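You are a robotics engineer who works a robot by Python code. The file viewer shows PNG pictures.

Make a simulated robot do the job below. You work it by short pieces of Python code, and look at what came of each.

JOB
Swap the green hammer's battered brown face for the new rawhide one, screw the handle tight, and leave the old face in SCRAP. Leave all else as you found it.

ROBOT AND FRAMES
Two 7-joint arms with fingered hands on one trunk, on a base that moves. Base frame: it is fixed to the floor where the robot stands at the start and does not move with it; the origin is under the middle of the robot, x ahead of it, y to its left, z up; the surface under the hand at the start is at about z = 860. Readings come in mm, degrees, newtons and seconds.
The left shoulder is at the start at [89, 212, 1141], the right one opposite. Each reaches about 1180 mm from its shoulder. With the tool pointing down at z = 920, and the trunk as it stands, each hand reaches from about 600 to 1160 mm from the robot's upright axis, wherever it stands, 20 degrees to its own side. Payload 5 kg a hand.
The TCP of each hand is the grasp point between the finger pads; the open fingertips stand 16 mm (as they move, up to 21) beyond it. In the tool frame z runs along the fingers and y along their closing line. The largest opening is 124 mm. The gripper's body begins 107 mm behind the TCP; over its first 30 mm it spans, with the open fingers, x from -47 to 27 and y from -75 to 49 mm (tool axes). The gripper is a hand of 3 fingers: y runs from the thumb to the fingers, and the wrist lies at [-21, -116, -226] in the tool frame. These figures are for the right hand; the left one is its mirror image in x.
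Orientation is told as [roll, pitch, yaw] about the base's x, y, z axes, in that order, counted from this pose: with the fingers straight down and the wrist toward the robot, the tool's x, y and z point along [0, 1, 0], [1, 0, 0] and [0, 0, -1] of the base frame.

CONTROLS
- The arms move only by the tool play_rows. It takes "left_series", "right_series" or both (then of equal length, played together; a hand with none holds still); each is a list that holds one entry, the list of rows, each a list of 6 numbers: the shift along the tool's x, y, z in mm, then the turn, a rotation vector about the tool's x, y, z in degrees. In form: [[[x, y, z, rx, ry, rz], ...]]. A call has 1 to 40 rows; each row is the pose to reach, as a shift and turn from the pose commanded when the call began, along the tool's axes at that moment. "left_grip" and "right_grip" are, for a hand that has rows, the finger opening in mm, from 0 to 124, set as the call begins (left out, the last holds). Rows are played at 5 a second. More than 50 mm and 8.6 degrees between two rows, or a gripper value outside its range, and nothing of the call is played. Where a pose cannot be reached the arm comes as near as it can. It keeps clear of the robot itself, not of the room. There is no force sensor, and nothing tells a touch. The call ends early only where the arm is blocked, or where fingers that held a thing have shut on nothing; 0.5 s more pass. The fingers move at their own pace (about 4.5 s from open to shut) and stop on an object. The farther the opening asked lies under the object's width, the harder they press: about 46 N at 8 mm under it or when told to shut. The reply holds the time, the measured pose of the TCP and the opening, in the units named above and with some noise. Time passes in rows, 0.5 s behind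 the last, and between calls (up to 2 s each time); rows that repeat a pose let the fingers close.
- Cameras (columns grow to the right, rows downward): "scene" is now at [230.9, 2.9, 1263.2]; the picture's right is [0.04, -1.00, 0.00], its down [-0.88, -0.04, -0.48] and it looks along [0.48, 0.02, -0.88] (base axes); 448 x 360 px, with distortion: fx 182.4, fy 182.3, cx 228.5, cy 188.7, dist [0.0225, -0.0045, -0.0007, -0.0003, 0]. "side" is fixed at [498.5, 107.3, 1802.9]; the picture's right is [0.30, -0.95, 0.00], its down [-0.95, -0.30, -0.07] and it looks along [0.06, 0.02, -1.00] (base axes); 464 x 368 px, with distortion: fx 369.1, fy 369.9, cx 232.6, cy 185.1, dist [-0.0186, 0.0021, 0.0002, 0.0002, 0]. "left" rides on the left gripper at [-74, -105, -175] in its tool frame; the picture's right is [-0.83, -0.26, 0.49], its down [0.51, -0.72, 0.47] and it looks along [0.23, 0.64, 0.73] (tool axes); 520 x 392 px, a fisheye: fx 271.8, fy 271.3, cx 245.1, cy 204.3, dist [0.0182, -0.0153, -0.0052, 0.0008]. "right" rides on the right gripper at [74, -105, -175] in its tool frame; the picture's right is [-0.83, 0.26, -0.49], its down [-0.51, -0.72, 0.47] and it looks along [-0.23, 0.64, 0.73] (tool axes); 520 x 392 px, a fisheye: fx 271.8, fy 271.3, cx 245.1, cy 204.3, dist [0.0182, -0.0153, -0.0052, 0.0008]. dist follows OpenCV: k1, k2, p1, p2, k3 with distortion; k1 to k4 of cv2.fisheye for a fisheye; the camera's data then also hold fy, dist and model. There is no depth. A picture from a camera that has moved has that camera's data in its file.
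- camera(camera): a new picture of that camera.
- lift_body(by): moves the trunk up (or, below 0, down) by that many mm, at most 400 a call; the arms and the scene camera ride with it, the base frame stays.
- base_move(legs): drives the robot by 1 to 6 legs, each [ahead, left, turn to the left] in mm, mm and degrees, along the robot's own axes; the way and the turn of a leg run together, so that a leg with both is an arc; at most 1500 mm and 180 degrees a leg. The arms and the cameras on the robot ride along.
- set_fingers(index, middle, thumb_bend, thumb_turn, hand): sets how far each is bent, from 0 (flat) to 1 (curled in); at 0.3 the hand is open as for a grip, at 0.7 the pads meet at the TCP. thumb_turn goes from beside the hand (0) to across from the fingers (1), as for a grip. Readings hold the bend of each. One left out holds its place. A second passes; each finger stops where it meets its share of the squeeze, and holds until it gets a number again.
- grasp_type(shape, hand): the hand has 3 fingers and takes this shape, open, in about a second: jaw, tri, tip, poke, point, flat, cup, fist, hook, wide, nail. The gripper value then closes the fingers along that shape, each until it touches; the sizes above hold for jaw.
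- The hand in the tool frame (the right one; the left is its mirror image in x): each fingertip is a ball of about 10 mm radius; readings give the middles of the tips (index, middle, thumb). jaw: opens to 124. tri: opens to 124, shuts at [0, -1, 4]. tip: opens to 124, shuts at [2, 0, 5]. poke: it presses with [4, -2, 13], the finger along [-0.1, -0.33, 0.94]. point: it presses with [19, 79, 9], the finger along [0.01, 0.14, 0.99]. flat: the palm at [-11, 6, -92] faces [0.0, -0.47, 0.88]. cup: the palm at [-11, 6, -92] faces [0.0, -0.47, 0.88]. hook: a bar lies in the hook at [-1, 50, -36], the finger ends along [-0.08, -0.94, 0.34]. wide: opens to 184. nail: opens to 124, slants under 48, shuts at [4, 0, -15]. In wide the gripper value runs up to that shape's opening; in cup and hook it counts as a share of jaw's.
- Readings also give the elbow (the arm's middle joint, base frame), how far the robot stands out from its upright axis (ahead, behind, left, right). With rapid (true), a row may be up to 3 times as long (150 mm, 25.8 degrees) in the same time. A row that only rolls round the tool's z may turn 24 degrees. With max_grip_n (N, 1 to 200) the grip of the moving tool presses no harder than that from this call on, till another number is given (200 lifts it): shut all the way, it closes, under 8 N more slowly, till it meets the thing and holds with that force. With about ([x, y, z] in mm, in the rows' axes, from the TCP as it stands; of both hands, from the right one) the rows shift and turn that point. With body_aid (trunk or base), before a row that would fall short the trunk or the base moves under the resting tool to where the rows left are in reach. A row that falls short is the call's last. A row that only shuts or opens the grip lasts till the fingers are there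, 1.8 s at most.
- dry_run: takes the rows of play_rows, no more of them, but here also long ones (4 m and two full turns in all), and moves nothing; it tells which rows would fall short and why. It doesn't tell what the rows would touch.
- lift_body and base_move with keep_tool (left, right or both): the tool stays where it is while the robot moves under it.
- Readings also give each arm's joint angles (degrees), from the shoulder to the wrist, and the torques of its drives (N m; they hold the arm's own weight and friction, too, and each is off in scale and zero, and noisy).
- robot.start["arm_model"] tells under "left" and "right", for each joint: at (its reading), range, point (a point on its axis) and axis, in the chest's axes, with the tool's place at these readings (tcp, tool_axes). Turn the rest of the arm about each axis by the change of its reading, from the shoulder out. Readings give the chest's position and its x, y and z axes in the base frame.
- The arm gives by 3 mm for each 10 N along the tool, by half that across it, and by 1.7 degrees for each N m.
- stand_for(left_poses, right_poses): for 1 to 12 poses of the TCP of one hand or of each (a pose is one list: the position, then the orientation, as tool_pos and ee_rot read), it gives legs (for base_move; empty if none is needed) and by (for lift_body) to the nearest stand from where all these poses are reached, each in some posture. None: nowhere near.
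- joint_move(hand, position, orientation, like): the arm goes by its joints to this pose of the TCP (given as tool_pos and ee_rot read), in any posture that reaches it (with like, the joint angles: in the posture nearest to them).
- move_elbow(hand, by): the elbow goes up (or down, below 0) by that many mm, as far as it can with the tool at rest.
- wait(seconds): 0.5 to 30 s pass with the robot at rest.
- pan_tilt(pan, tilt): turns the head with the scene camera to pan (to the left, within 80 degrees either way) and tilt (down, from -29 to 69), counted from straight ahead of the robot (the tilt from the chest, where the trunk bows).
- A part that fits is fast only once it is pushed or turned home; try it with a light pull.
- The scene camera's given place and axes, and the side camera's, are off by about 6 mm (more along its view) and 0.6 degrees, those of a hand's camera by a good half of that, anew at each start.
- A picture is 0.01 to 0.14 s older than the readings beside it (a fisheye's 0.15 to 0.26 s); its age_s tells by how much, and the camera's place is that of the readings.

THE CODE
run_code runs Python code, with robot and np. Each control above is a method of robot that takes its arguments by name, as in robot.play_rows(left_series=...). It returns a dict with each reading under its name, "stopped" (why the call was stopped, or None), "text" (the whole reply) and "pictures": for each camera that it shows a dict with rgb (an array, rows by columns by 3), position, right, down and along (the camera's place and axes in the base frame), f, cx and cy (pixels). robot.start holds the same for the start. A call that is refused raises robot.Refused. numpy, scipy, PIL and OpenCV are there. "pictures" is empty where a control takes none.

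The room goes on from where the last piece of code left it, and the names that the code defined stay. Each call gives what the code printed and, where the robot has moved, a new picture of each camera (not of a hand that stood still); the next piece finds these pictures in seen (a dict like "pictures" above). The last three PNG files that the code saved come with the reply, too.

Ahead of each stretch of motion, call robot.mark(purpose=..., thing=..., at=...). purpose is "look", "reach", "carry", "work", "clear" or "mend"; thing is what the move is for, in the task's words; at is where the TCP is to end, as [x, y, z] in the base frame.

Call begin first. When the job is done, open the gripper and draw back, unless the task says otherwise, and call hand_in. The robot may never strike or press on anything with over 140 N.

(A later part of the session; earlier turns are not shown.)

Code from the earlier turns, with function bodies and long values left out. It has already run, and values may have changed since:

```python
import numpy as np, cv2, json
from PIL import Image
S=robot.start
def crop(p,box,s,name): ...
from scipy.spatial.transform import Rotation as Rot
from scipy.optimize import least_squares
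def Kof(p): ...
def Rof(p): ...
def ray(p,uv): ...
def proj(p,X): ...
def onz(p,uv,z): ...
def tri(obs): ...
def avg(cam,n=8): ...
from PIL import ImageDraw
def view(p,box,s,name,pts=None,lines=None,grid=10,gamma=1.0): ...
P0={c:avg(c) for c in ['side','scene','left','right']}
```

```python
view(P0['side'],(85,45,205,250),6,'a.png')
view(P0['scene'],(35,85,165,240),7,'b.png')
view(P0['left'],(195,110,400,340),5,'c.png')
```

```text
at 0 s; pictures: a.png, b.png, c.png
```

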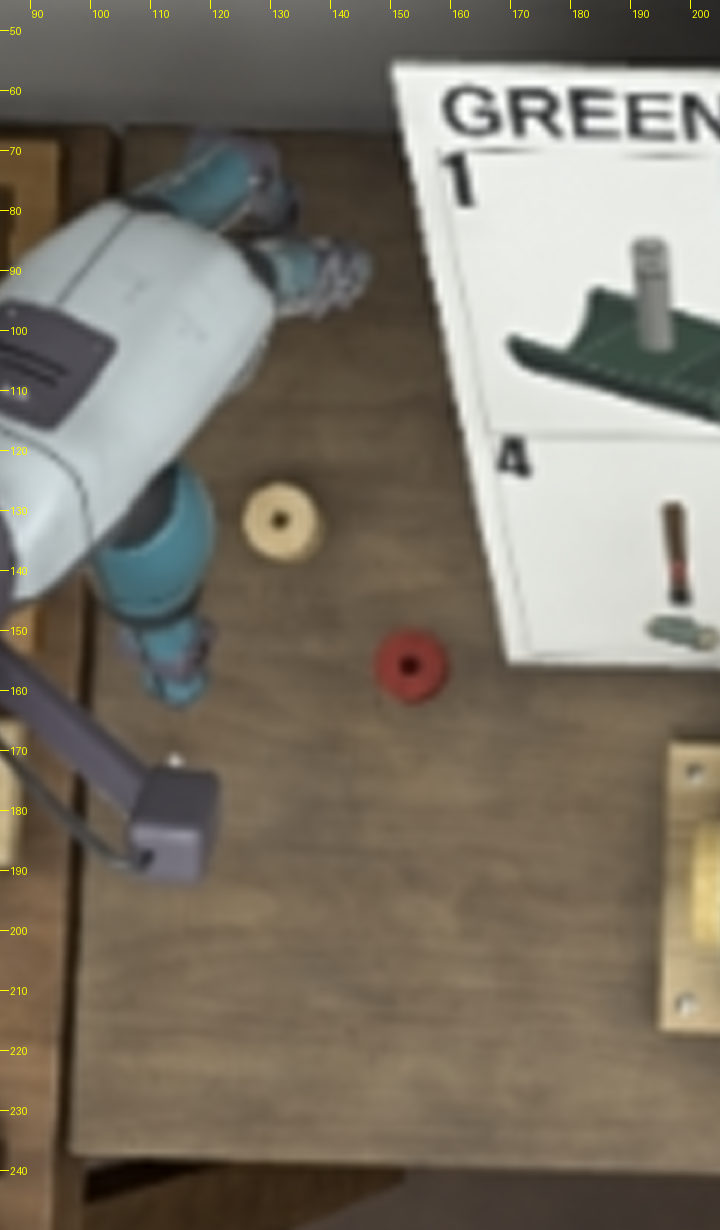

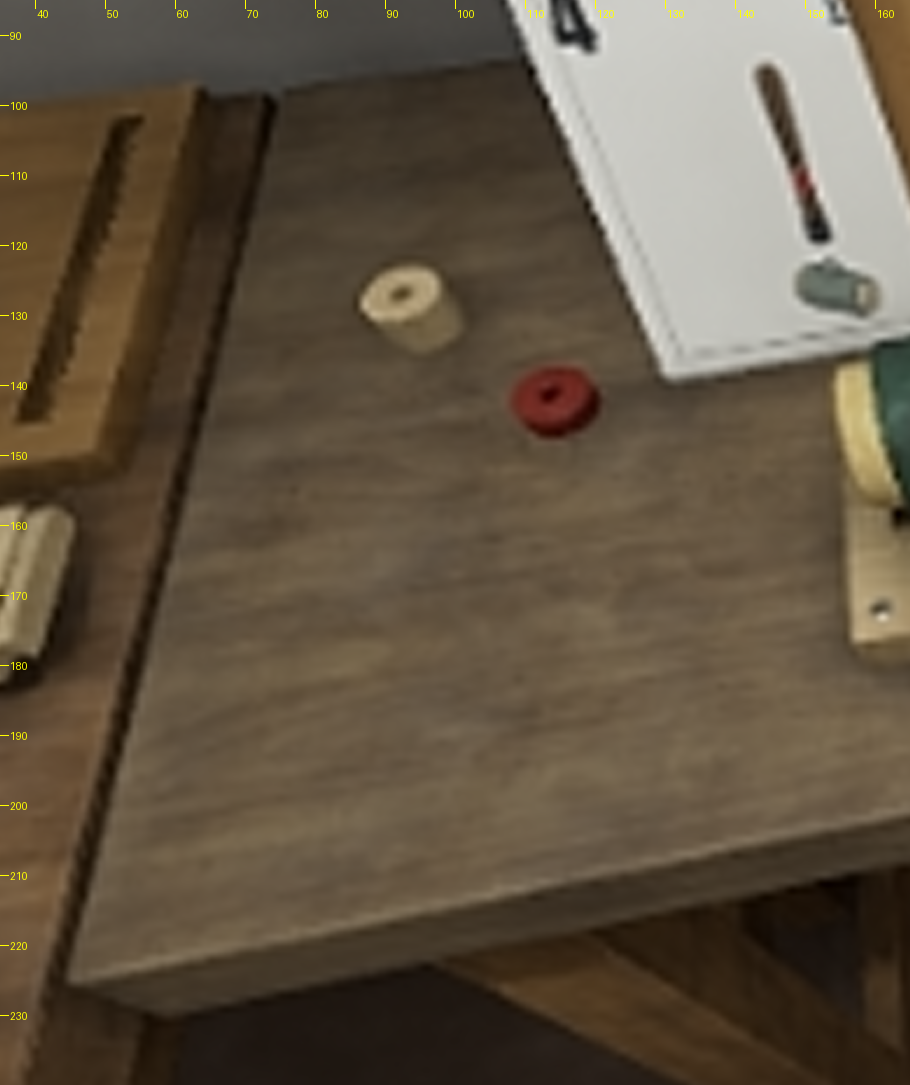

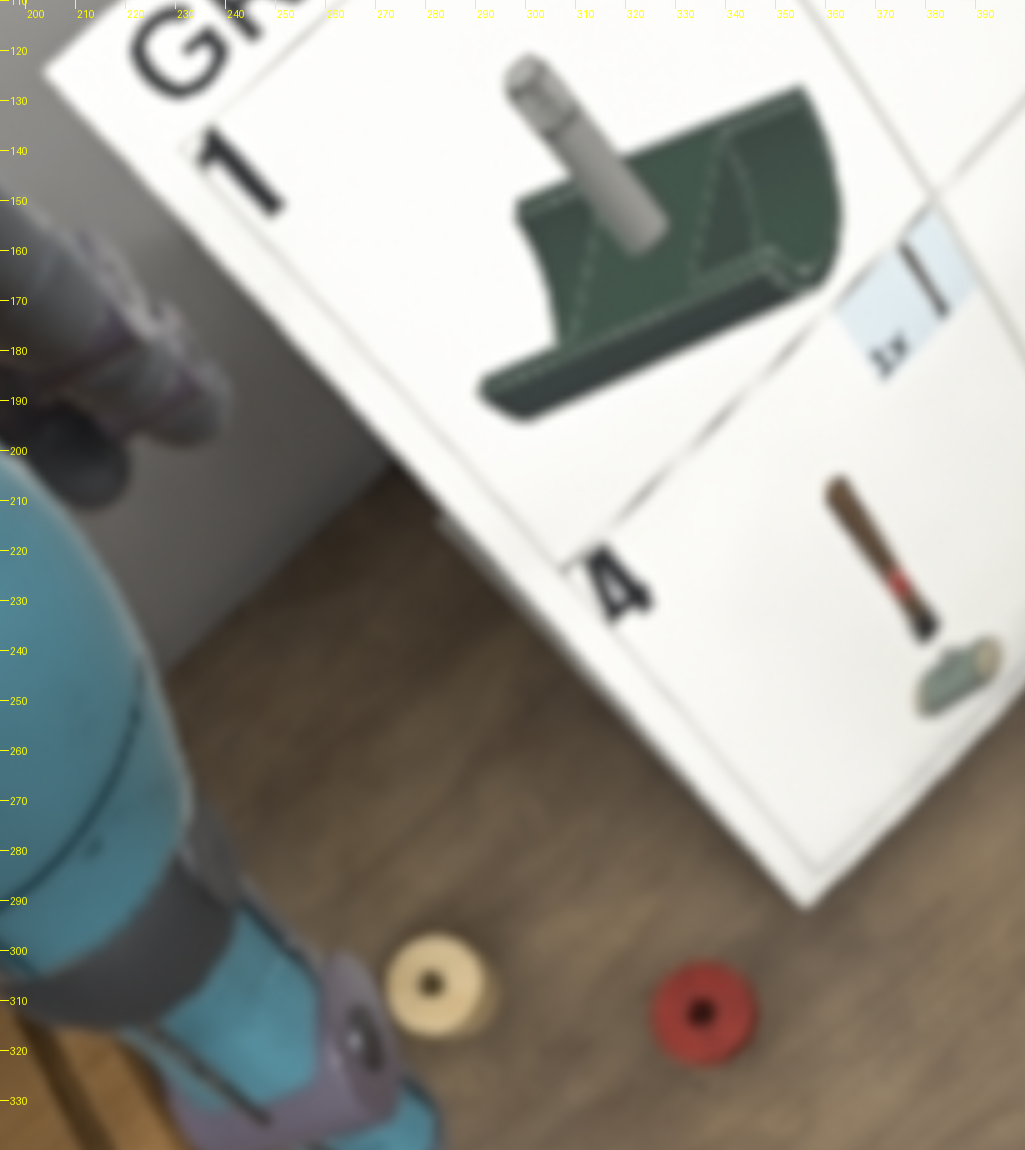

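```python
def u(box,s,x,y): return (box[0]+x/s, box[1]+y/s)
A1=lambda x,y:u((185,150),11,x,y); B1=lambda x,y:u((140,100),11,x,y); C1=lambda x,y:u((400,140),6,x,y)
A2=lambda x,y:u((320,55),6.5,x,y); B2=lambda x,y:u((260,50),7,x,y); C2=lambda x,y:u((0,180),5,x,y)
A3=lambda x,y:u((85,45),6,x,y); B3=lambda x,y:u((35,85),7,x,y); C3=lambda x,y:u((195,110),5,x,y)
OBS=[]
def ob(n,**kw):
    for c,uv in kw.items(): OBS.append((n,c,P0[c],np.array(uv)))
ob('sBL',side=A1(174,261),left=C1(110,781))
ob('sBR',side=A1(735,276),scene=B1(724,388),left=C1(420,394),right=C2(39,449))
ob('sFL',side=A1(157,686),scene=B1(230,794),left=C1(394,1060))
ob('sFR',side=A1(720,702),scene=B1(794,692),left=C1(694,624))
ob('cBL',side=A1(125,204),left=C1(41,783))
ob('cBR',side=A1(788,225),scene=B1(758,345),left=C1(405,332),right=C2(84,428))
ob('cFL',side=A1(107,736),scene=B1(183,846),left=C1(392,1136))
ob('cFR',side=A1(775,757),scene=B1(852,718))
ob('brass',side=A1(1161,590),scene=B1(1172,527),right=C2(279,773))
ob('newtop',side=A1(1037,268),scene=B1(976,270),left=C1(542,161),right=C2(215,497))
ob('blk',side=A2(105,933),scene=B2(171,614),right=C2(663,817))
ob('red1',side=A2(449,728),scene=B2(389,408))
ob('red2',side=A2(438,1090),scene=B2(540,662),right=C2(1050,1039))
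ob('purple',side=A2(617,1088),scene=B2(703,609),right=C2(1241,1034))
ob('blk2',side=A2(615,914),scene=B2(610,494))
ob('bdBR',side=A2(96,685),scene=B2(79,464),right=C2(696,518),left=(200+1185/4-.4,466/4-.4))
ob('bdTR',side=A2(352,46),right=(211,100))
ob('bdTL',side=A3(390,62),left=C3(43,71))
ob('bdBL',side=A3(508,662),scene=B3(668,381),left=C3(805,910))
ob('cream',side=A3(280,520),scene=B3(401,293),left=C3(431,984))
ob('red3',side=A3(409,665),scene=B3(550,394),left=C3(702,1012))
ob('tabFL',side=A3(69,1154),scene=B3(66,982))
def corr(p,c):
    q=dict(p); R=Rof(p); R2=R@Rot.from_rotvec(np.radians(c[3:])).as_matrix()
    q['position']=p['position']+R@c[:3]; q['right'],q['down'],q['along']=R2.T
    return q
cams=['side','scene','left','right']
SIG={'side':[4,4,8,.4,.4,.4],'scene':[4,4,8,.4,.4,.4],'left':[2,2,4,.25,.25,.25],'right':[2,2,4,.25,.25,.25]}
def bundle(verbose=True):
    global CC,LM
    names=sorted({o[0] for o in OBS})
    X0=[tri([(o[2],o[3]) for o in OBS if o[0]==n])[0] for n in names]
    def res(x):
        cc={c:x[6*i:6*i+6] for i,c in enumerate(cams)}; X=x[24:].reshape(-1,3)
        r=[(proj(corr(p,cc[c]),X[names.index(n)])-uv)/0.35 for n,c,p,uv in OBS]
        r+=[cc[c]/np.array(SIG[c]) for c in cams]
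        return np.concatenate(r)
    s=least_squares(res,np.r_[np.zeros(24),np.ravel(X0)],loss='soft_l1',f_scale=2)
    CC={c:s.x[6*i:6*i+6] for i,c in enumerate(cams)}; LM=dict(zip(names,s.x[24:].reshape(-1,3)))
    if verbose:
        print(CC)
        for n in names: print(n,LM[n],[ (c,np.round(proj(corr(p,CC[c]),LM[n])-uv,1).tolist()) for m,c,p,uv in OBS if m==n])
bundle()
```

```text
{'side': array([ 0.01, -0.38, 12.88, -0.12,  0.34,  0.11]), 'scene': array([-1.69,  3.9 ,  5.4 , -0.22,  0.15, -0.08]), 'left': array([-0.27,  0.03, -4.61, -0.01,  0.1 ,  0.08]), 'right': array([ 0.9 , -0.81,  1.9 ,  0.25, -0.12,  0.06])}
bdBL [581.79 292.77 868.52] [('side', [0.1, 0.0]), ('scene', [-0.1, 0.0]), ('left', [-0.0, 0.0])]
bdBR [ 692.77 -106.84  871.48] [('side', [0.0, -0.2]), ('scene', [0.1, -0.3]), ('right', [0.0, 0.1]), ('left', [0.1, 0.3])]
bdTL [ 724.91  333.13 1125.89] [('side', [0.1, 0.0]), ('left', [-0.0, 0.0])]
bdTR [ 836.12  -66.02 1127.17] [('side', [-0.2, 0.0]), ('right', [0.1, 0.0])]
blk [ 600.9  -135.91  876.65] [('side', [0.1, 0.1]), ('scene', [0.0, 0.0]), ('right', [-0.1, -0.1])]
blk2 [ 664.54 -317.02  885.67] [('side', [-0.0, -0.0]), ('scene', [0.0, 0.0])]
brass [555.2  -30.13 882.28] [('side', [0.1, -0.1]), ('scene', [-0.1, 0.0]), ('right', [-0.0, 0.0])]
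cBL [568.46 217.11 882.59] [('side', [0.0, 0.1]), ('left', [-0.1, -0.0])]
cBR [608.21  73.77 883.01] [('side', [-0.1, 0.1]), ('scene', [0.2, 0.3]), ('left', [-0.0, -0.1]), ('right', [-0.1, -0.1])]
cFL [454.5  185.5  882.89] [('side', [-0.1, -0.1]), ('scene', [-0.0, 0.1]), ('left', [0.1, -0.1])]
cFR [493.94  42.07 885.28] [('side', [-0.1, -0.0]), ('scene', [0.1, -0.0])]
cream [608.79 399.32 883.16] [('side', [-0.3, -0.1]), ('scene', [0.0, -0.0]), ('left', [0.2, -0.0])]
newtop [613.19  19.64 905.04] [('side', [0.0, -0.1]), ('scene', [-0.1, 0.3]), ('left', [0.1, -0.1]), ('right', [-0.0, -0.1])]
purple [ 600.97 -334.56  887.32] [('side', [-0.0, 0.1]), ('scene', [-0.0, -0.0]), ('right', [0.0, -0.1])]
red1 [ 713.9  -237.13  885.53] [('side', [-0.1, -0.0]), ('scene', [0.1, 0.0])]
red2 [ 580.85 -273.96  877.78] [('side', [0.1, 0.2]), ('scene', [-0.0, -0.0]), ('right', [-0.1, -0.1])]
red3 [567.58 330.84 874.75] [('side', [-0.0, 0.1]), ('scene', [0.1, -0.1]), ('left', [-0.1, 0.0])]
sBL [559.99 203.   882.17] [('side', [-0.0, -0.1]), ('left', [0.0, 0.0])]
sBR [593.35  82.11 883.61] [('side', [-0.2, 0.1]), ('scene', [-0.3, 0.1]), ('left', [-0.2, -0.4]), ('right', [0.0, 0.3])]
sFL [468.64 177.82 883.43] [('side', [0.1, -0.1]), ('scene', [0.1, -0.1]), ('left', [0.0, 0.2])]
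sFR [502.48  56.38 883.21] [('side', [0.3, -0.1]), ('scene', [-0.1, -0.2]), ('left', [0.0, 0.2])]
tabFL [332.63 405.29 864.67] [('side', [0.0, -0.0]), ('scene', [-0.0, 0.0])]
at 0 s; pictures: none, as the robot has not moved
```

```python
robot.mark(purpose="look",thing="green hammer's handle",at=[531,130,1150])
r=robot.pan_tilt(pan=18,tilt=42)
print(r['text'])
P1={'scene':avg('scene')}
view(P1['scene'],(130,40,330,280),5,'a.png')
```

```text
time_s: 1.2
left_tool_pos: [596.7, 354.0, 1082.9]
left_ee_rot: [-0.1, 0.0, 0.1]
left_width: 123.5
left_shape: jaw
left_bend: [0.3, 0.3, 0.3, 0.97]
left_fingertips: [[-8.8, 71.4, 3.3], [16.5, 71.2, 4.3], [0.0, -71.4, 1.8]]
left_joint angles: [80.1, 63.0, -11.3, 129.8, 68.8, -106.4, 41.8]
left_joint torques: [25.02, 15.77, 11.7, -1.4, -0.65, 1.06, 0.09]
left_elbow: [277.0, 634.3, 1010.7]
right_tool_pos: [671.5, -163.7, 1129.3]
right_ee_rot: [0.0, 0.0, 0.1]
right_width: 123.6
right_shape: jaw
right_bend: [0.3, 0.3, 0.3, 0.97]
right_fingertips: [[8.8, 70.7, 3.7], [-16.2, 72.5, 5.3], [0.5, -72.1, 2.4]]
right_joint angles: [113.3, 45.1, -47.3, 121.2, -115.3, 109.6, -120.6]
right_joint torques: [34.76, 4.63, 15.51, -1.59, -1.54, -0.71, 0.08]
right_elbow: [444.7, -534.6, 1101.2]
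trunk travel left (down, up): [-333.0, 231.0]
robot x, y, heading: [1.3, -1.1, 0.1]
stands out: [768.0, 288.0, 732.0, 624.0]
chest position: [72.1, 0.1, 1152.2]
chest axes: [[0.8346, 0.0, -0.5508], [0.0, 1.0, 0.0], [0.5508, 0.0, 0.8346]]
head pan, tilt: [17.9, 42.2]
at 1 s; pictures: scene, side, a.png
```

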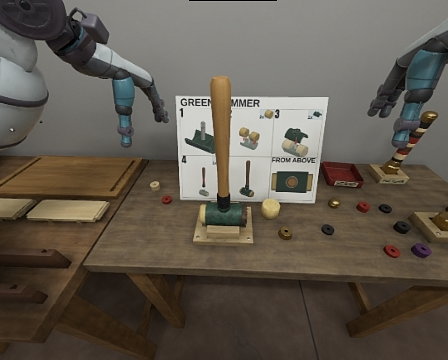

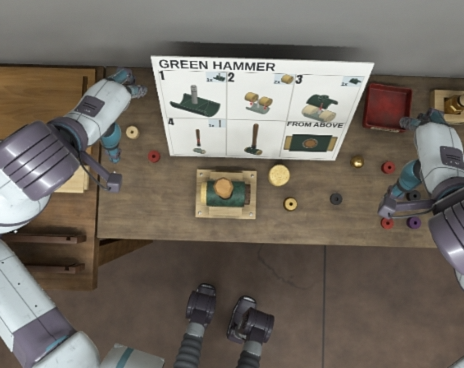

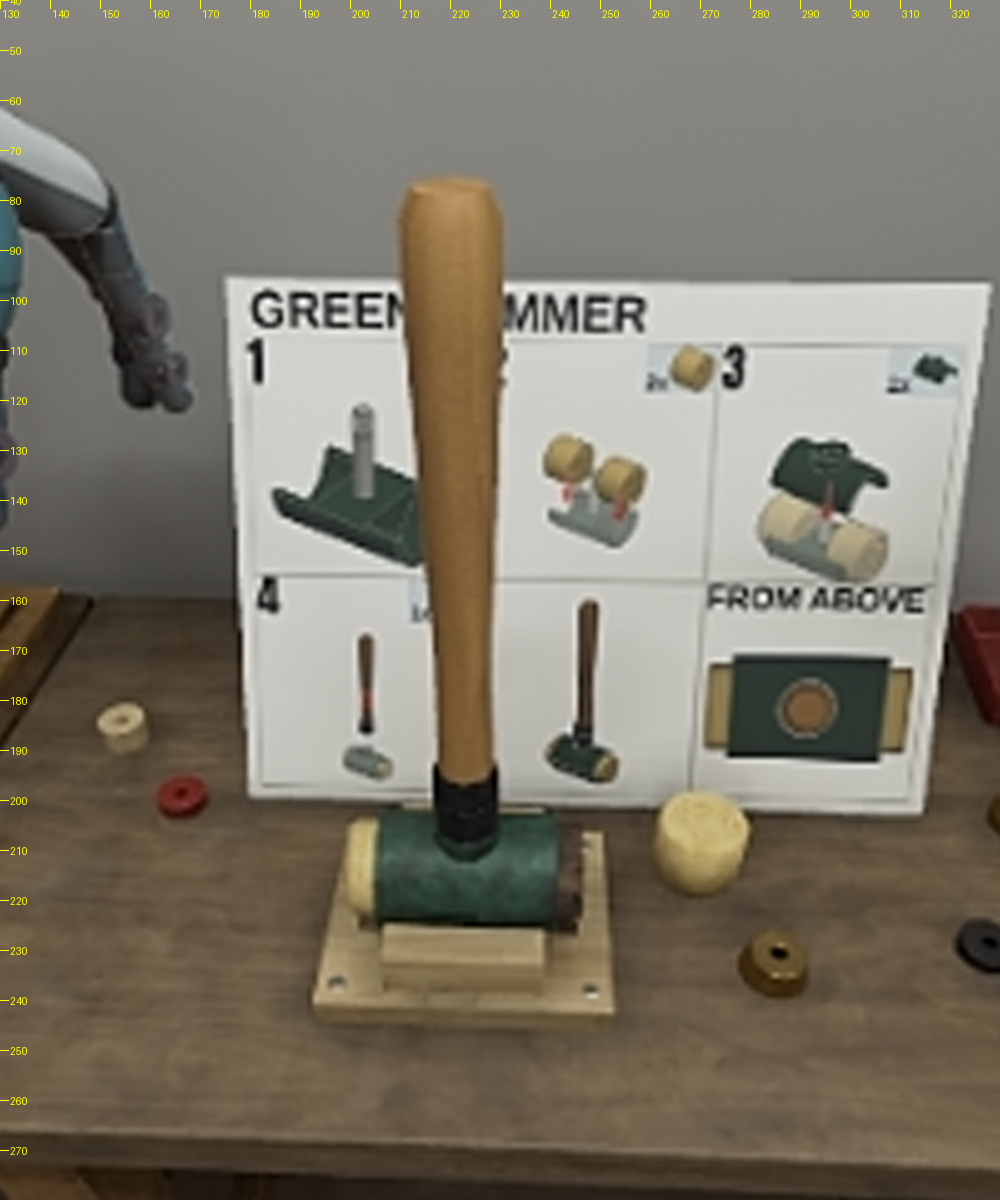

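```python
D1=lambda x,y:u((130,40),5,x,y)
for n,xy in dict(bdTL=(225,276),bdTR=(992,283),bdBL=(249,798),bdBR=(923,813),cream=(121,720),red3=(181,793),brass=(779,953),sFL=(336,983),sFR=(591,991),cFL=(313,1006),cFR=(615,1014)).items():
    OBS.append((n,'scene',P1['scene'],np.array(D1(*xy))))
bundle()
def cp(p,c): return corr(p,CC[c])
def frame():
    global C0,Aax,Nax
    C0=np.mean([LM[k] for k in ['sBL','sBR','sFL','sFR','cBL','cBR','cFL','cFR']],0)
    a=(LM['sBR']-LM['sBL'])+(LM['sFR']-LM['sFL'])+(LM['cBR']-LM['cBL'])+(LM['cFR']-LM['cFL'])
    n=(LM['sBR']-LM['sFR'])+(LM['sBL']-LM['sFL'])+(LM['cBR']-LM['cFR'])+(LM['cBL']-LM['cFL'])
    n=n+np.array([-a[1],a[0],0]); n[2]=0; Nax=n/np.linalg.norm(n); Aax=np.array([Nax[1],-Nax[0],0])
    print(C0,Nax,np.degrees(np.arctan2(Nax[1],Nax[0])))
frame()
Z=np.array([0,0,1.])
def W(a,n,z): return np.array([C0[0],C0[1],0])+a*Aax+n*Nax+z*Z
def Lc(X): d=np.array(X)-[C0[0],C0[1],0]; return np.stack([d@Aax,d@Nax,d@Z],-1)
def onplane(p,uv,P,nn):
    d=ray(p,uv); o=p['position']; return o+d*((P-o)@nn)/(d@nn)
ps=cp(P1['scene'],'scene')
for n,xy in dict(top=(451,185),l1=(399,230),r1=(503,230),l2=(410,380),r2=(500,380),l3=(428,600),r3=(495,600),l4=(437,750),r4=(493,750),fl=(433,768),fr=(498,768)).items():
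    print(n,Lc(onplane(ps,D1(*xy),C0,Nax)))
ps0=cp(P0['scene'],'scene'); pd=cp(P0['side'],'side')
X,e=tri([(ps,D1(451,185)),(pd,A1(417,402))]);print(Lc(X),e)
for n,xy in dict(a=(238,337),b=(655,346),c=(232,608),d=(648,619),e=(167,460),f=(712,480),g=(690,370),h=(690,598)).items():
    print(n,Lc(onz(pd,A1(*xy),915)))
for k in LM: print(k,Lc(LM[k]))
```

```text
{'side': array([-0.78,  2.53,  2.59, -0.07,  0.3 ,  0.15]), 'scene': array([-0.7 ,  9.05,  1.24, -0.47,  0.11,  0.09]), 'left': array([-2.46,  2.48, -7.09, -0.12, -0.01,  0.24]), 'right': array([ 3.44,  0.98,  0.69,  0.19, -0.09,  0.05])}
bdBL [580.54 296.96 861.7 ] [('side', [0.1, -0.0]), ('scene', [-0.2, 0.0]), ('left', [-0.0, 0.0]), ('scene', [0.1, 0.1])]
bdBR [ 693.36 -110.28  864.31] [('side', [0.0, -0.2]), ('scene', [0.1, -0.7]), ('right', [0.0, 0.1]), ('left', [0.1, 0.2]), ('scene', [-0.1, 0.3])]
bdTL [ 725.15  336.87 1125.93] [('side', [0.1, 0.2]), ('left', [-0.2, -0.0]), ('scene', [0.2, 0.2])]
bdTR [ 838.17  -68.79 1126.16] [('side', [-0.2, 0.2]), ('right', [0.3, -0.1]), ('scene', [-0.2, 0.2])]
blk [ 599.8  -140.05  868.36] [('side', [0.1, 0.0]), ('scene', [0.0, 0.0]), ('right', [-0.1, -0.1])]
blk2 [ 664.69 -325.28  876.57] [('side', [-0.0, -0.0]), ('scene', [0.0, 0.0])]
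brass [553.18 -32.12 875.4 ] [('side', [0.1, -0.1]), ('scene', [-0.0, -0.1]), ('right', [0.0, 0.1]), ('scene', [-0.2, 0.1])]
cBL [566.8  219.73 876.42] [('side', [0.0, 0.1]), ('left', [-0.1, -0.0])]
cBR [607.24  73.66 876.31] [('side', [-0.0, 0.0]), ('scene', [0.2, 0.1]), ('left', [-0.0, -0.0]), ('right', [-0.1, -0.1])]
cFL [450.55 187.42 876.23] [('side', [-0.0, -0.0]), ('scene', [0.1, 0.3]), ('left', [0.0, -0.1]), ('scene', [-0.2, -0.3])]
cFR [490.71  41.65 878.1 ] [('side', [-0.1, 0.0]), ('scene', [0.1, 0.1]), ('scene', [0.1, -0.1])]
cream [608.41 405.84 876.12] [('side', [-0.3, -0.3]), ('scene', [-0.1, 0.1]), ('left', [0.3, -0.0]), ('scene', [0.0, -0.1])]
newtop [612.28  18.54 898.73] [('side', [0.1, -0.1]), ('scene', [-0.1, 0.0]), ('left', [0.1, 0.0]), ('right', [0.0, 0.0])]
purple [ 599.85 -343.34  878.46] [('side', [0.1, 0.1]), ('scene', [0.1, -0.0]), ('right', [-0.1, -0.1])]
red1 [ 715.15 -243.79  876.45] [('side', [-0.1, -0.0]), ('scene', [0.1, 0.0])]
red2 [ 579.28 -281.25  869.  ] [('side', [0.2, 0.2]), ('scene', [0.1, -0.0]), ('right', [-0.1, -0.2])]
red3 [566.1  335.77 868.16] [('side', [-0.1, 0.0]), ('scene', [-0.0, -0.1]), ('left', [0.0, -0.0]), ('scene', [0.0, 0.1])]
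sBL [558.16 205.36 876.01] [('side', [-0.0, -0.1]), ('left', [0.0, 0.0])]
sBR [592.1   82.16 876.93] [('side', [-0.2, 0.1]), ('scene', [-0.3, -0.1]), ('left', [-0.3, -0.3]), ('right', [0.1, 0.4])]
sFL [464.96 179.88 877.7 ] [('side', [-0.0, -0.1]), ('scene', [-0.0, -0.1]), ('left', [0.0, 0.2]), ('scene', [0.4, 0.0])]
sFR [499.48  56.13 877.11] [('side', [0.3, -0.1]), ('scene', [-0.1, -0.3]), ('left', [0.0, 0.2]), ('scene', [-0.0, 0.2])]
tabFL [327.   410.99 859.85] [('side', [-0.0, 0.0]), ('scene', [0.0, -0.0])]
[528.75 130.75 876.85] [0.96 0.27 0.  ] 15.466240221084727
top [   0.46   -0.   1220.95]
l1 [ -15.48   -0.   1209.24]
r1 [  15.59    0.   1209.58]
l2 [ -14.98    0.   1165.03]
r2 [  14.95   -0.   1165.51]
l3 [ -13.21    0.   1078.43]
r3 [  13.45    0.   1079.15]
l4 [-13.01  -0.   996.8 ]
r4 [ 12.69  -0.   997.75]
fl [-15.36   0.   985.2 ]
fr [ 15.02  -0.   986.37]
[   0.59   -3.16 1221.58] [array([-0.1, -0. ]), array([0.1, 0. ])]
a [-46.16  28.19 915.  ]
b [ 45.02  28.99 915.  ]
c [-45.42 -30.83 915.  ]
d [ 45.16 -30.49 915.  ]
e [-60.71   0.89 915.  ]
f [ 58.27   0.13 915.  ]
g [ 52.81  23.98 915.  ]
h [ 54.18 -25.67 915.  ]
bdBL [-146.38   94.24  861.7 ]
bdBR [276.2   94.38 864.31]
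bdTL [-146.28  244.26 1125.93]
bdTR [ 274.83  245.01 1126.16]
blk [279.94  -3.73 868.36]
blk2 [475.77   9.41 876.57]
brass [163.48 -19.89 875.4 ]
cBL [-75.62  60.4  876.42]
cBR [ 75.96  60.43 876.31]
cFL [-75.47 -60.26 876.23]
cFR [ 75.73 -60.43 878.1 ]
cream [-243.89  150.13  876.12]
newtop [130.42  50.58 898.73]
purple [475.88 -57.9  878.46]
red1 [410.69  79.77 876.45]
red2 [410.55 -61.17 869.  ]
red3 [-187.64   90.68  868.16]
sBL [-64.07  48.24 876.01]
sBR [ 63.72  48.1  876.93]
sFL [-64.37 -48.38 877.7 ]
sFR [ 64.12 -48.11 877.11]
tabFL [-323.9  -119.71  859.85]
at 1 s; pictures: none, as the robot has not moved
```

```python
def rect(p,O,U,V,w,h,name=None):
    xs,ys=np.meshgrid(np.linspace(0,1,w),np.linspace(0,1,h))
    X=O+xs[...,None]*U+ys[...,None]*V
    uv=proj(p,X.reshape(-1,3)).reshape(h,w,2).astype(np.float32)
    im=cv2.remap(np.asarray(p['rgb'],np.float32),uv[...,0],uv[...,1],cv2.INTER_CUBIC)
    im=np.clip(im,0,255).astype(np.uint8)
    if name: Image.fromarray(im).save(name)
    return im
for c,nm in [('left','a.png'),('right','b.png')]:
    rect(cp(P0[c],c),LM['bdTL'],LM['bdTR']-LM['bdTL'],LM['bdBL']-LM['bdTL'],1400,1010,nm)
view(P0['scene'],(170,10,270,75),13,'c.png',gamma=0.7)
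```

```text
at 1 s; pictures: a.png, b.png, c.png
```

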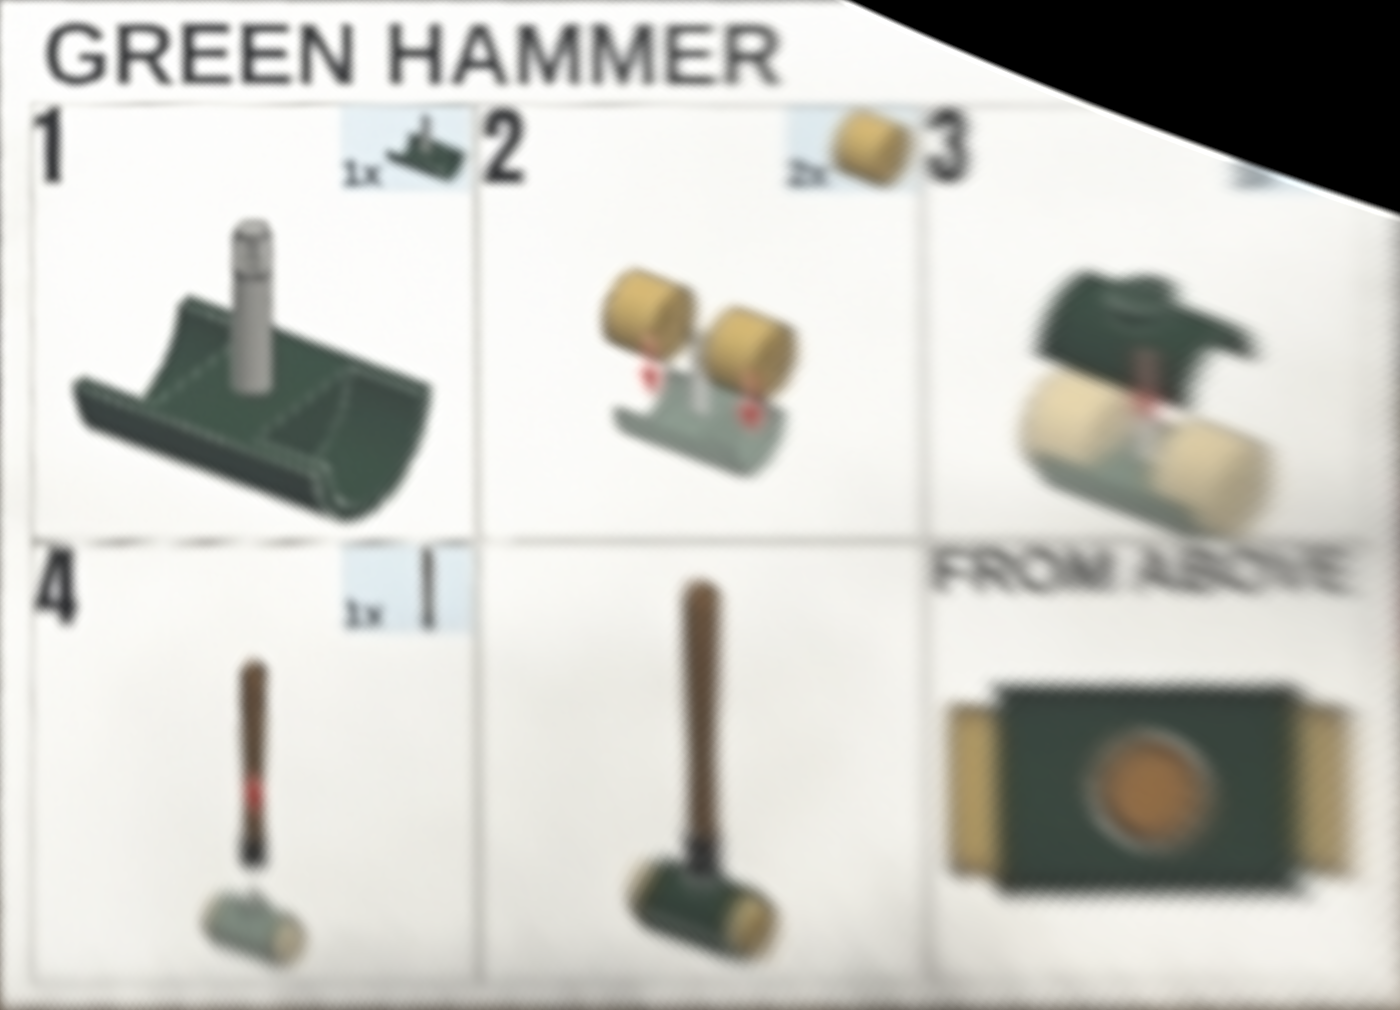

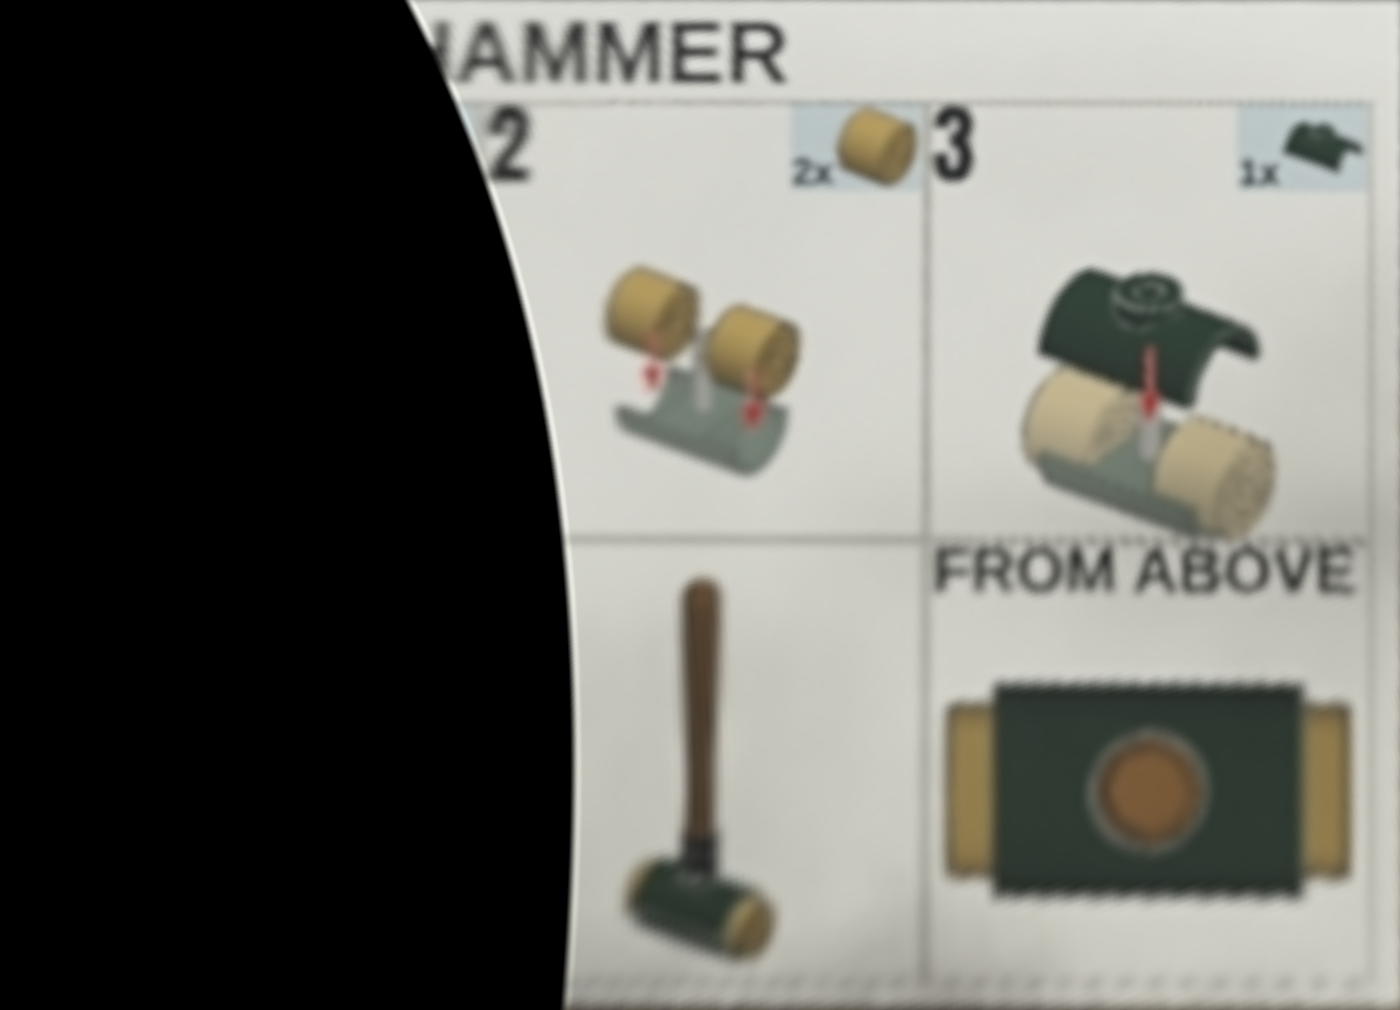

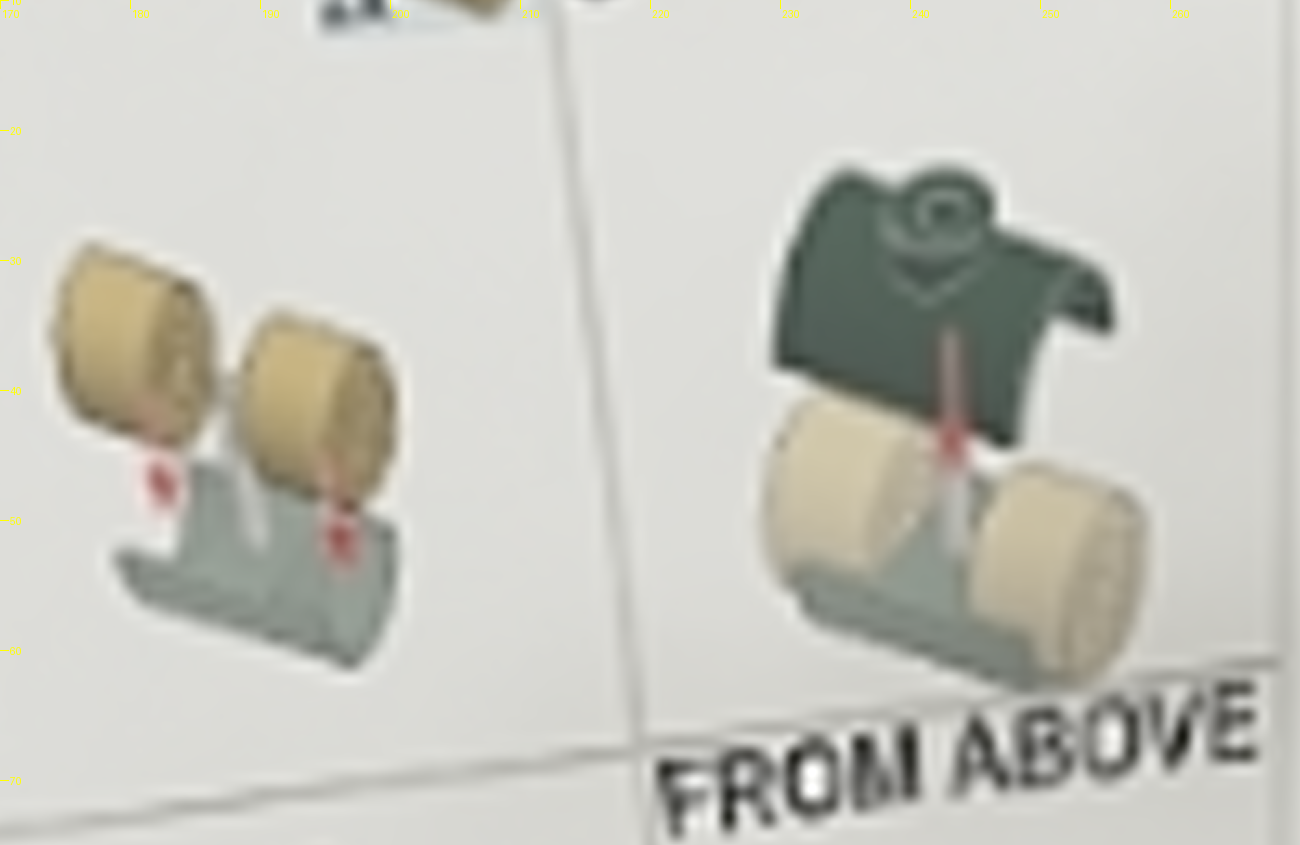

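```python
def circA(a,n,z,r,t0=0,t1=360): 
    t=np.radians(np.linspace(t0,t1,50)); return [W(a,n+r*np.cos(x),z+r*np.sin(x)) for x in t]
def circZ(a,n,z,r): 
    t=np.radians(np.linspace(0,360,50)); return [W(a+r*np.cos(x),n+r*np.sin(x),z) for x in t]
pl=cp(P0['left'],'left'); pr=cp(P0['right'],'right')
# rails
for nm,o in dict(railFL=[(pd,A1(258,713)),(ps0,B1(305,722)),(pl,C1(502,966))],railFLin=[(ps0,B1(297,641)),(pl,C1(446,905))],railBL=[(pd,A1(270,235)),(pl,C1(178,655))],railFR=[(pd,A1(622,722)),(ps0,B1(678,655))]).items():
    X,e=tri(o);print(nm,Lc(X),e)
zc=912
L=[circA(-59,0,zc,25.3),circA(59,0,zc,25.3),circA(-45,0,zc,30.5,0,180),circA(45,0,zc,30.5,0,180),circZ(0,0,950,15),circZ(0,0,985,15),circZ(130.4,50.6,899,25),circZ(130.4,50.6,860,25)]
view(pl,(400,140,520,335),6,'a.png',lines=L,gamma=.7)
view(ps0,(140,100,260,190),11,'b.png',lines=L,gamma=.7)
view(ps,(185,180,290,250),12,'c.png',lines=L,gamma=.7)
```

```text
railFL [-40.16 -52.47 902.88] [array([-0.2, -0.5]), array([0.2, 0. ]), array([0.5, 0.6])]
railFLin [-40.21 -31.88 904.89] [array([ 0., -0.]), array([-0. ,  0.1])]
railBL [-40.48  51.64 905.91] [array([0., 0.]), array([-0.,  0.])]
railFR [ 40.1  -53.17 903.58] [array([-0.1,  0. ]), array([ 0.1, -0. ])]
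at 1 s; pictures: a.png, b.png, c.png
```

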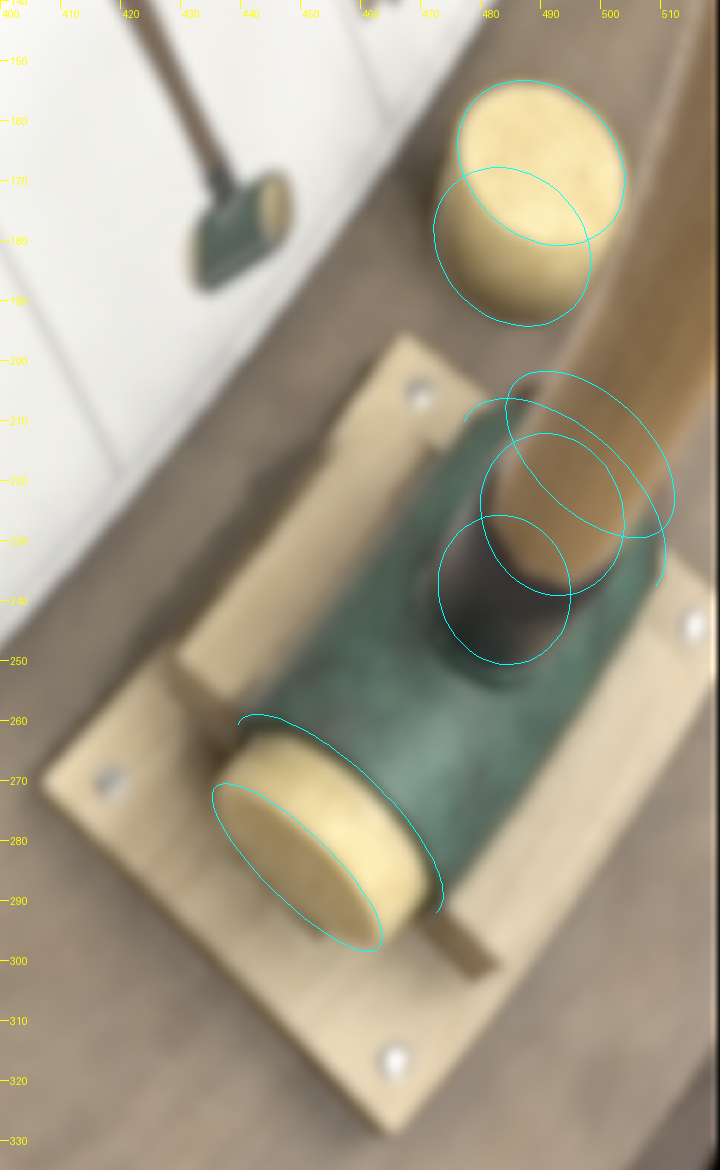

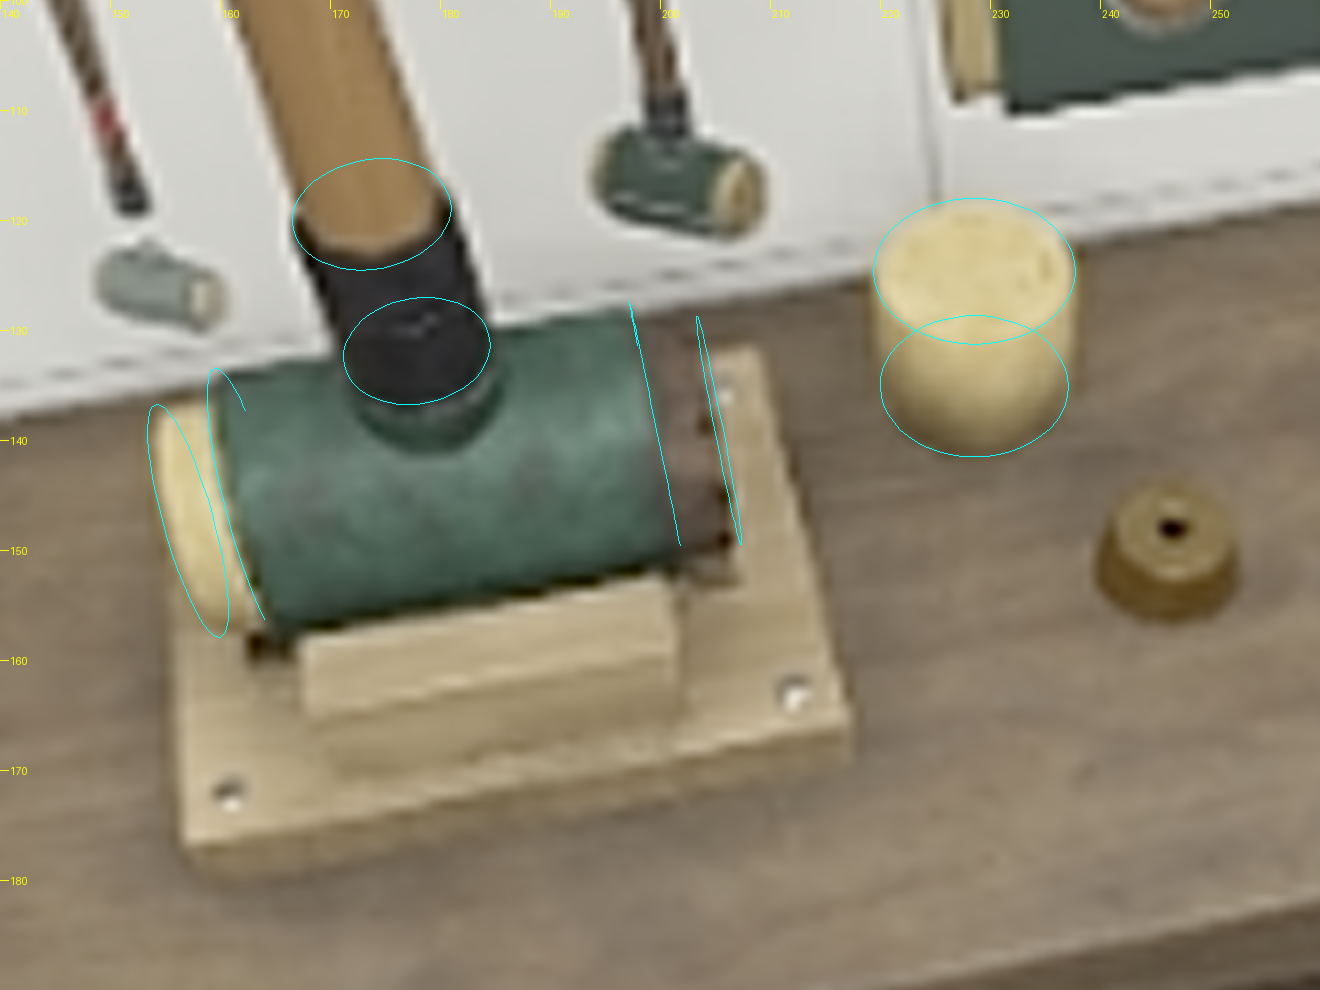

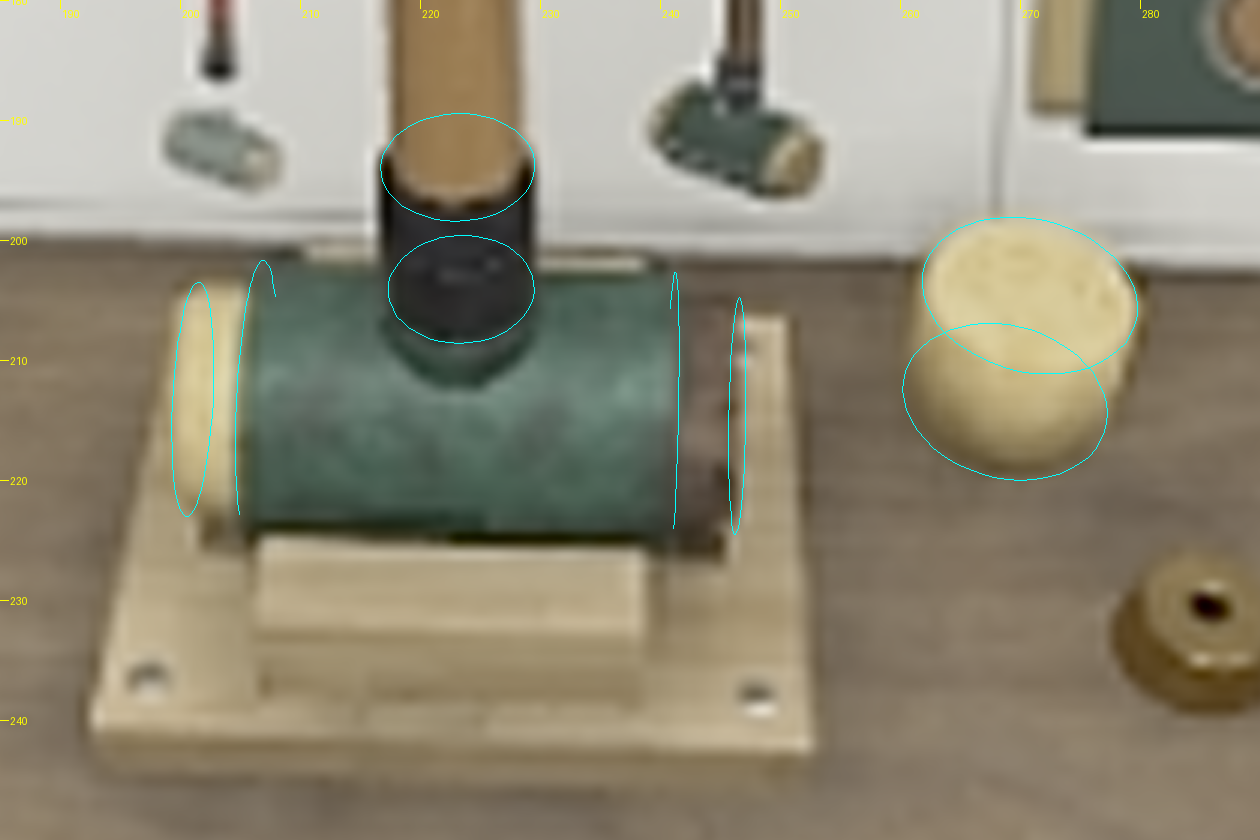

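```python
AM=S['arm_model']
R0=np.array([[0,1,0],[1,0,0],[0,0,-1.]]).T
def Rtool(rpy): return Rot.from_euler('xyz',rpy,degrees=True).as_matrix()@R0
def rpy(R): return Rot.from_matrix(R@R0.T).as_euler('xyz',degrees=True)
def rot(ax,deg):
    ax=np.array(ax,float); ax=ax/np.linalg.norm(ax); t=np.radians(deg); K=np.array([[0,-ax[2],ax[1]],[ax[2],0,-ax[0]],[-ax[1],ax[0],0]])
    return np.eye(3)+np.sin(t)*K+(1-np.cos(t))*K@K
def fk(h,q,ch):
    m=AM[h]; R=ch[1].copy(); t=ch[0].copy(); pts=[];axs=[]
    for i in range(7):
        p=np.array(m['point'][i]); a=np.array(m['axis'][i])
        pts.append(R@p+t); axs.append(R@a)
        Ri=rot(a,q[i]-m['at'][i]); t=t+R@(p-Ri@p); R=R@Ri
    return R@np.array(m['tcp'])+t, R@np.array(m['tool_axes']).T, np.array(pts),np.array(axs)
def chest(r): return np.array(r['chest position'],float),np.array(r['chest axes'],float).T
for h in ['left','right']:
    o=fk(h,S[h+'_joint angles'],chest(S)); print(o[0],rpy(o[1])); print(o[2])
def ik(h,P,R,ch,q0,it=60,k=0.3):
    rg=np.array(AM[h]['range']); q=np.array(q0,float); mid=rg.mean(1); half=(rg[:,1]-rg[:,0])/2
    for i in range(it):
        p,Rc,pts,axs=fk(h,q,ch)
        e=np.r_[(P-p)/300,Rot.from_matrix(R@Rc.T).as_rotvec()]
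        J=np.r_[np.cross(axs,p-pts).T/300,axs.T]
        Ji=J.T@np.linalg.inv(J@J.T+1e-4*np.eye(6))
        x=(q-mid)/half; g=-k*x**9*(i<it-5)
        dq=np.degrees(Ji@e+(np.eye(7)-Ji@J)@g*0.3)
        dq*=min(1,15/max(1e-9,abs(dq).max()))
        q=np.clip(q+dq,rg[:,0],rg[:,1])
    p,Rc,pts,axs=fk(h,q,ch)
    err=np.linalg.norm(P-p)+np.degrees(np.linalg.norm(Rot.from_matrix(R@Rc.T).as_rotvec()))
    return q,err,np.min(np.minimum(q-rg[:,0],rg[:,1]-q)),pts
YAW=np.degrees(np.arctan2(Nax[1],Nax[0]))
Rd=lambda y:Rtool([0,0,y])
Rplace=rot(Nax,45)@Rd(YAW); Rpick=rot(Z,50)@rot(Nax,-45)@Rd(YAW)
print(Lc(W(0,0,0)+Rplace[:,2]),Lc(W(0,0,0)+Rpick[:,2]))
for xy in [(322,182),(598,220),(560,490),(280,465)]: print(Lc(onz(pd,A2(*xy),892)))
pose=lambda P,R:[float(x) for x in np.r_[P,rpy(R)]]
RP=[pose(W(0,0,930),Rd(YAW)),pose(W(0,0,1000),Rd(YAW)),pose(W(-150,-30,880),Rd(YAW)),pose(W(400,230,900),Rd(YAW)),pose(W(130,50,885),Rpick),pose(W(45,0,920),Rplace)]
print(robot.stand_for(right_poses=RP))
for ys in [(-120,-60,0,60),(-180,-120,-60,0,60),(-150,-90,-30,30)]:
    print(ys,robot.stand_for(left_poses=[pose(W(0,0,1200),Rd(y)) for y in ys],right_poses=RP))
```

```text
[ 596.26  353.98 1082.32] [-0.04  0.11  0.04]
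[[  88.79  128.   1141.18]
 [  88.79  211.8  1141.18]
 [ 136.13  339.68 1096.47]
 [ 275.48  634.91 1013.49]
 [ 359.91  567.22 1111.23]
 [ 480.94  375.35 1308.03]
 [ 513.96  375.34 1264.09]]
[ 672.8  -164.6  1130.03] [ 0.02 -0.1  -0.01]
[[  88.79 -127.9  1141.18]
 [  88.79 -211.6  1141.18]
 [ 188.57 -313.32 1123.39]
 [ 443.92 -531.87 1102.51]
 [ 502.4  -429.44 1188.12]
 [ 556.62 -185.93 1355.39]
 [ 589.75 -185.93 1311.53]]
[-0.71  0.   -0.71] [ 0.45  0.54 -0.71]
[354.46 289.01 892.  ]
[462.56 277.81 892.  ]
[447.23 171.11 892.  ]
[338.55 177.21 892.  ]
{'stopped': None, 'text': 'legs: []\nby: 0.0', 'legs': [], 'by': 0.0, 'pictures': {}}
(-120, -60, 0, 60) {'stopped': None, 'text': 'legs: []\nby: 0.0', 'legs': [], 'by': 0.0, 'pictures': {}}
(-180, -120, -60, 0, 60) {'stopped': None, 'text': 'legs: []\nby: 0.0', 'legs': [], 'by': 0.0, 'pictures': {}}
(-150, -90, -30, 30) {'stopped': None, 'text': 'legs: []\nby: 0.0', 'legs': [], 'by': 0.0, 'pictures': {}}
at 1 s; pictures: scene, side
```

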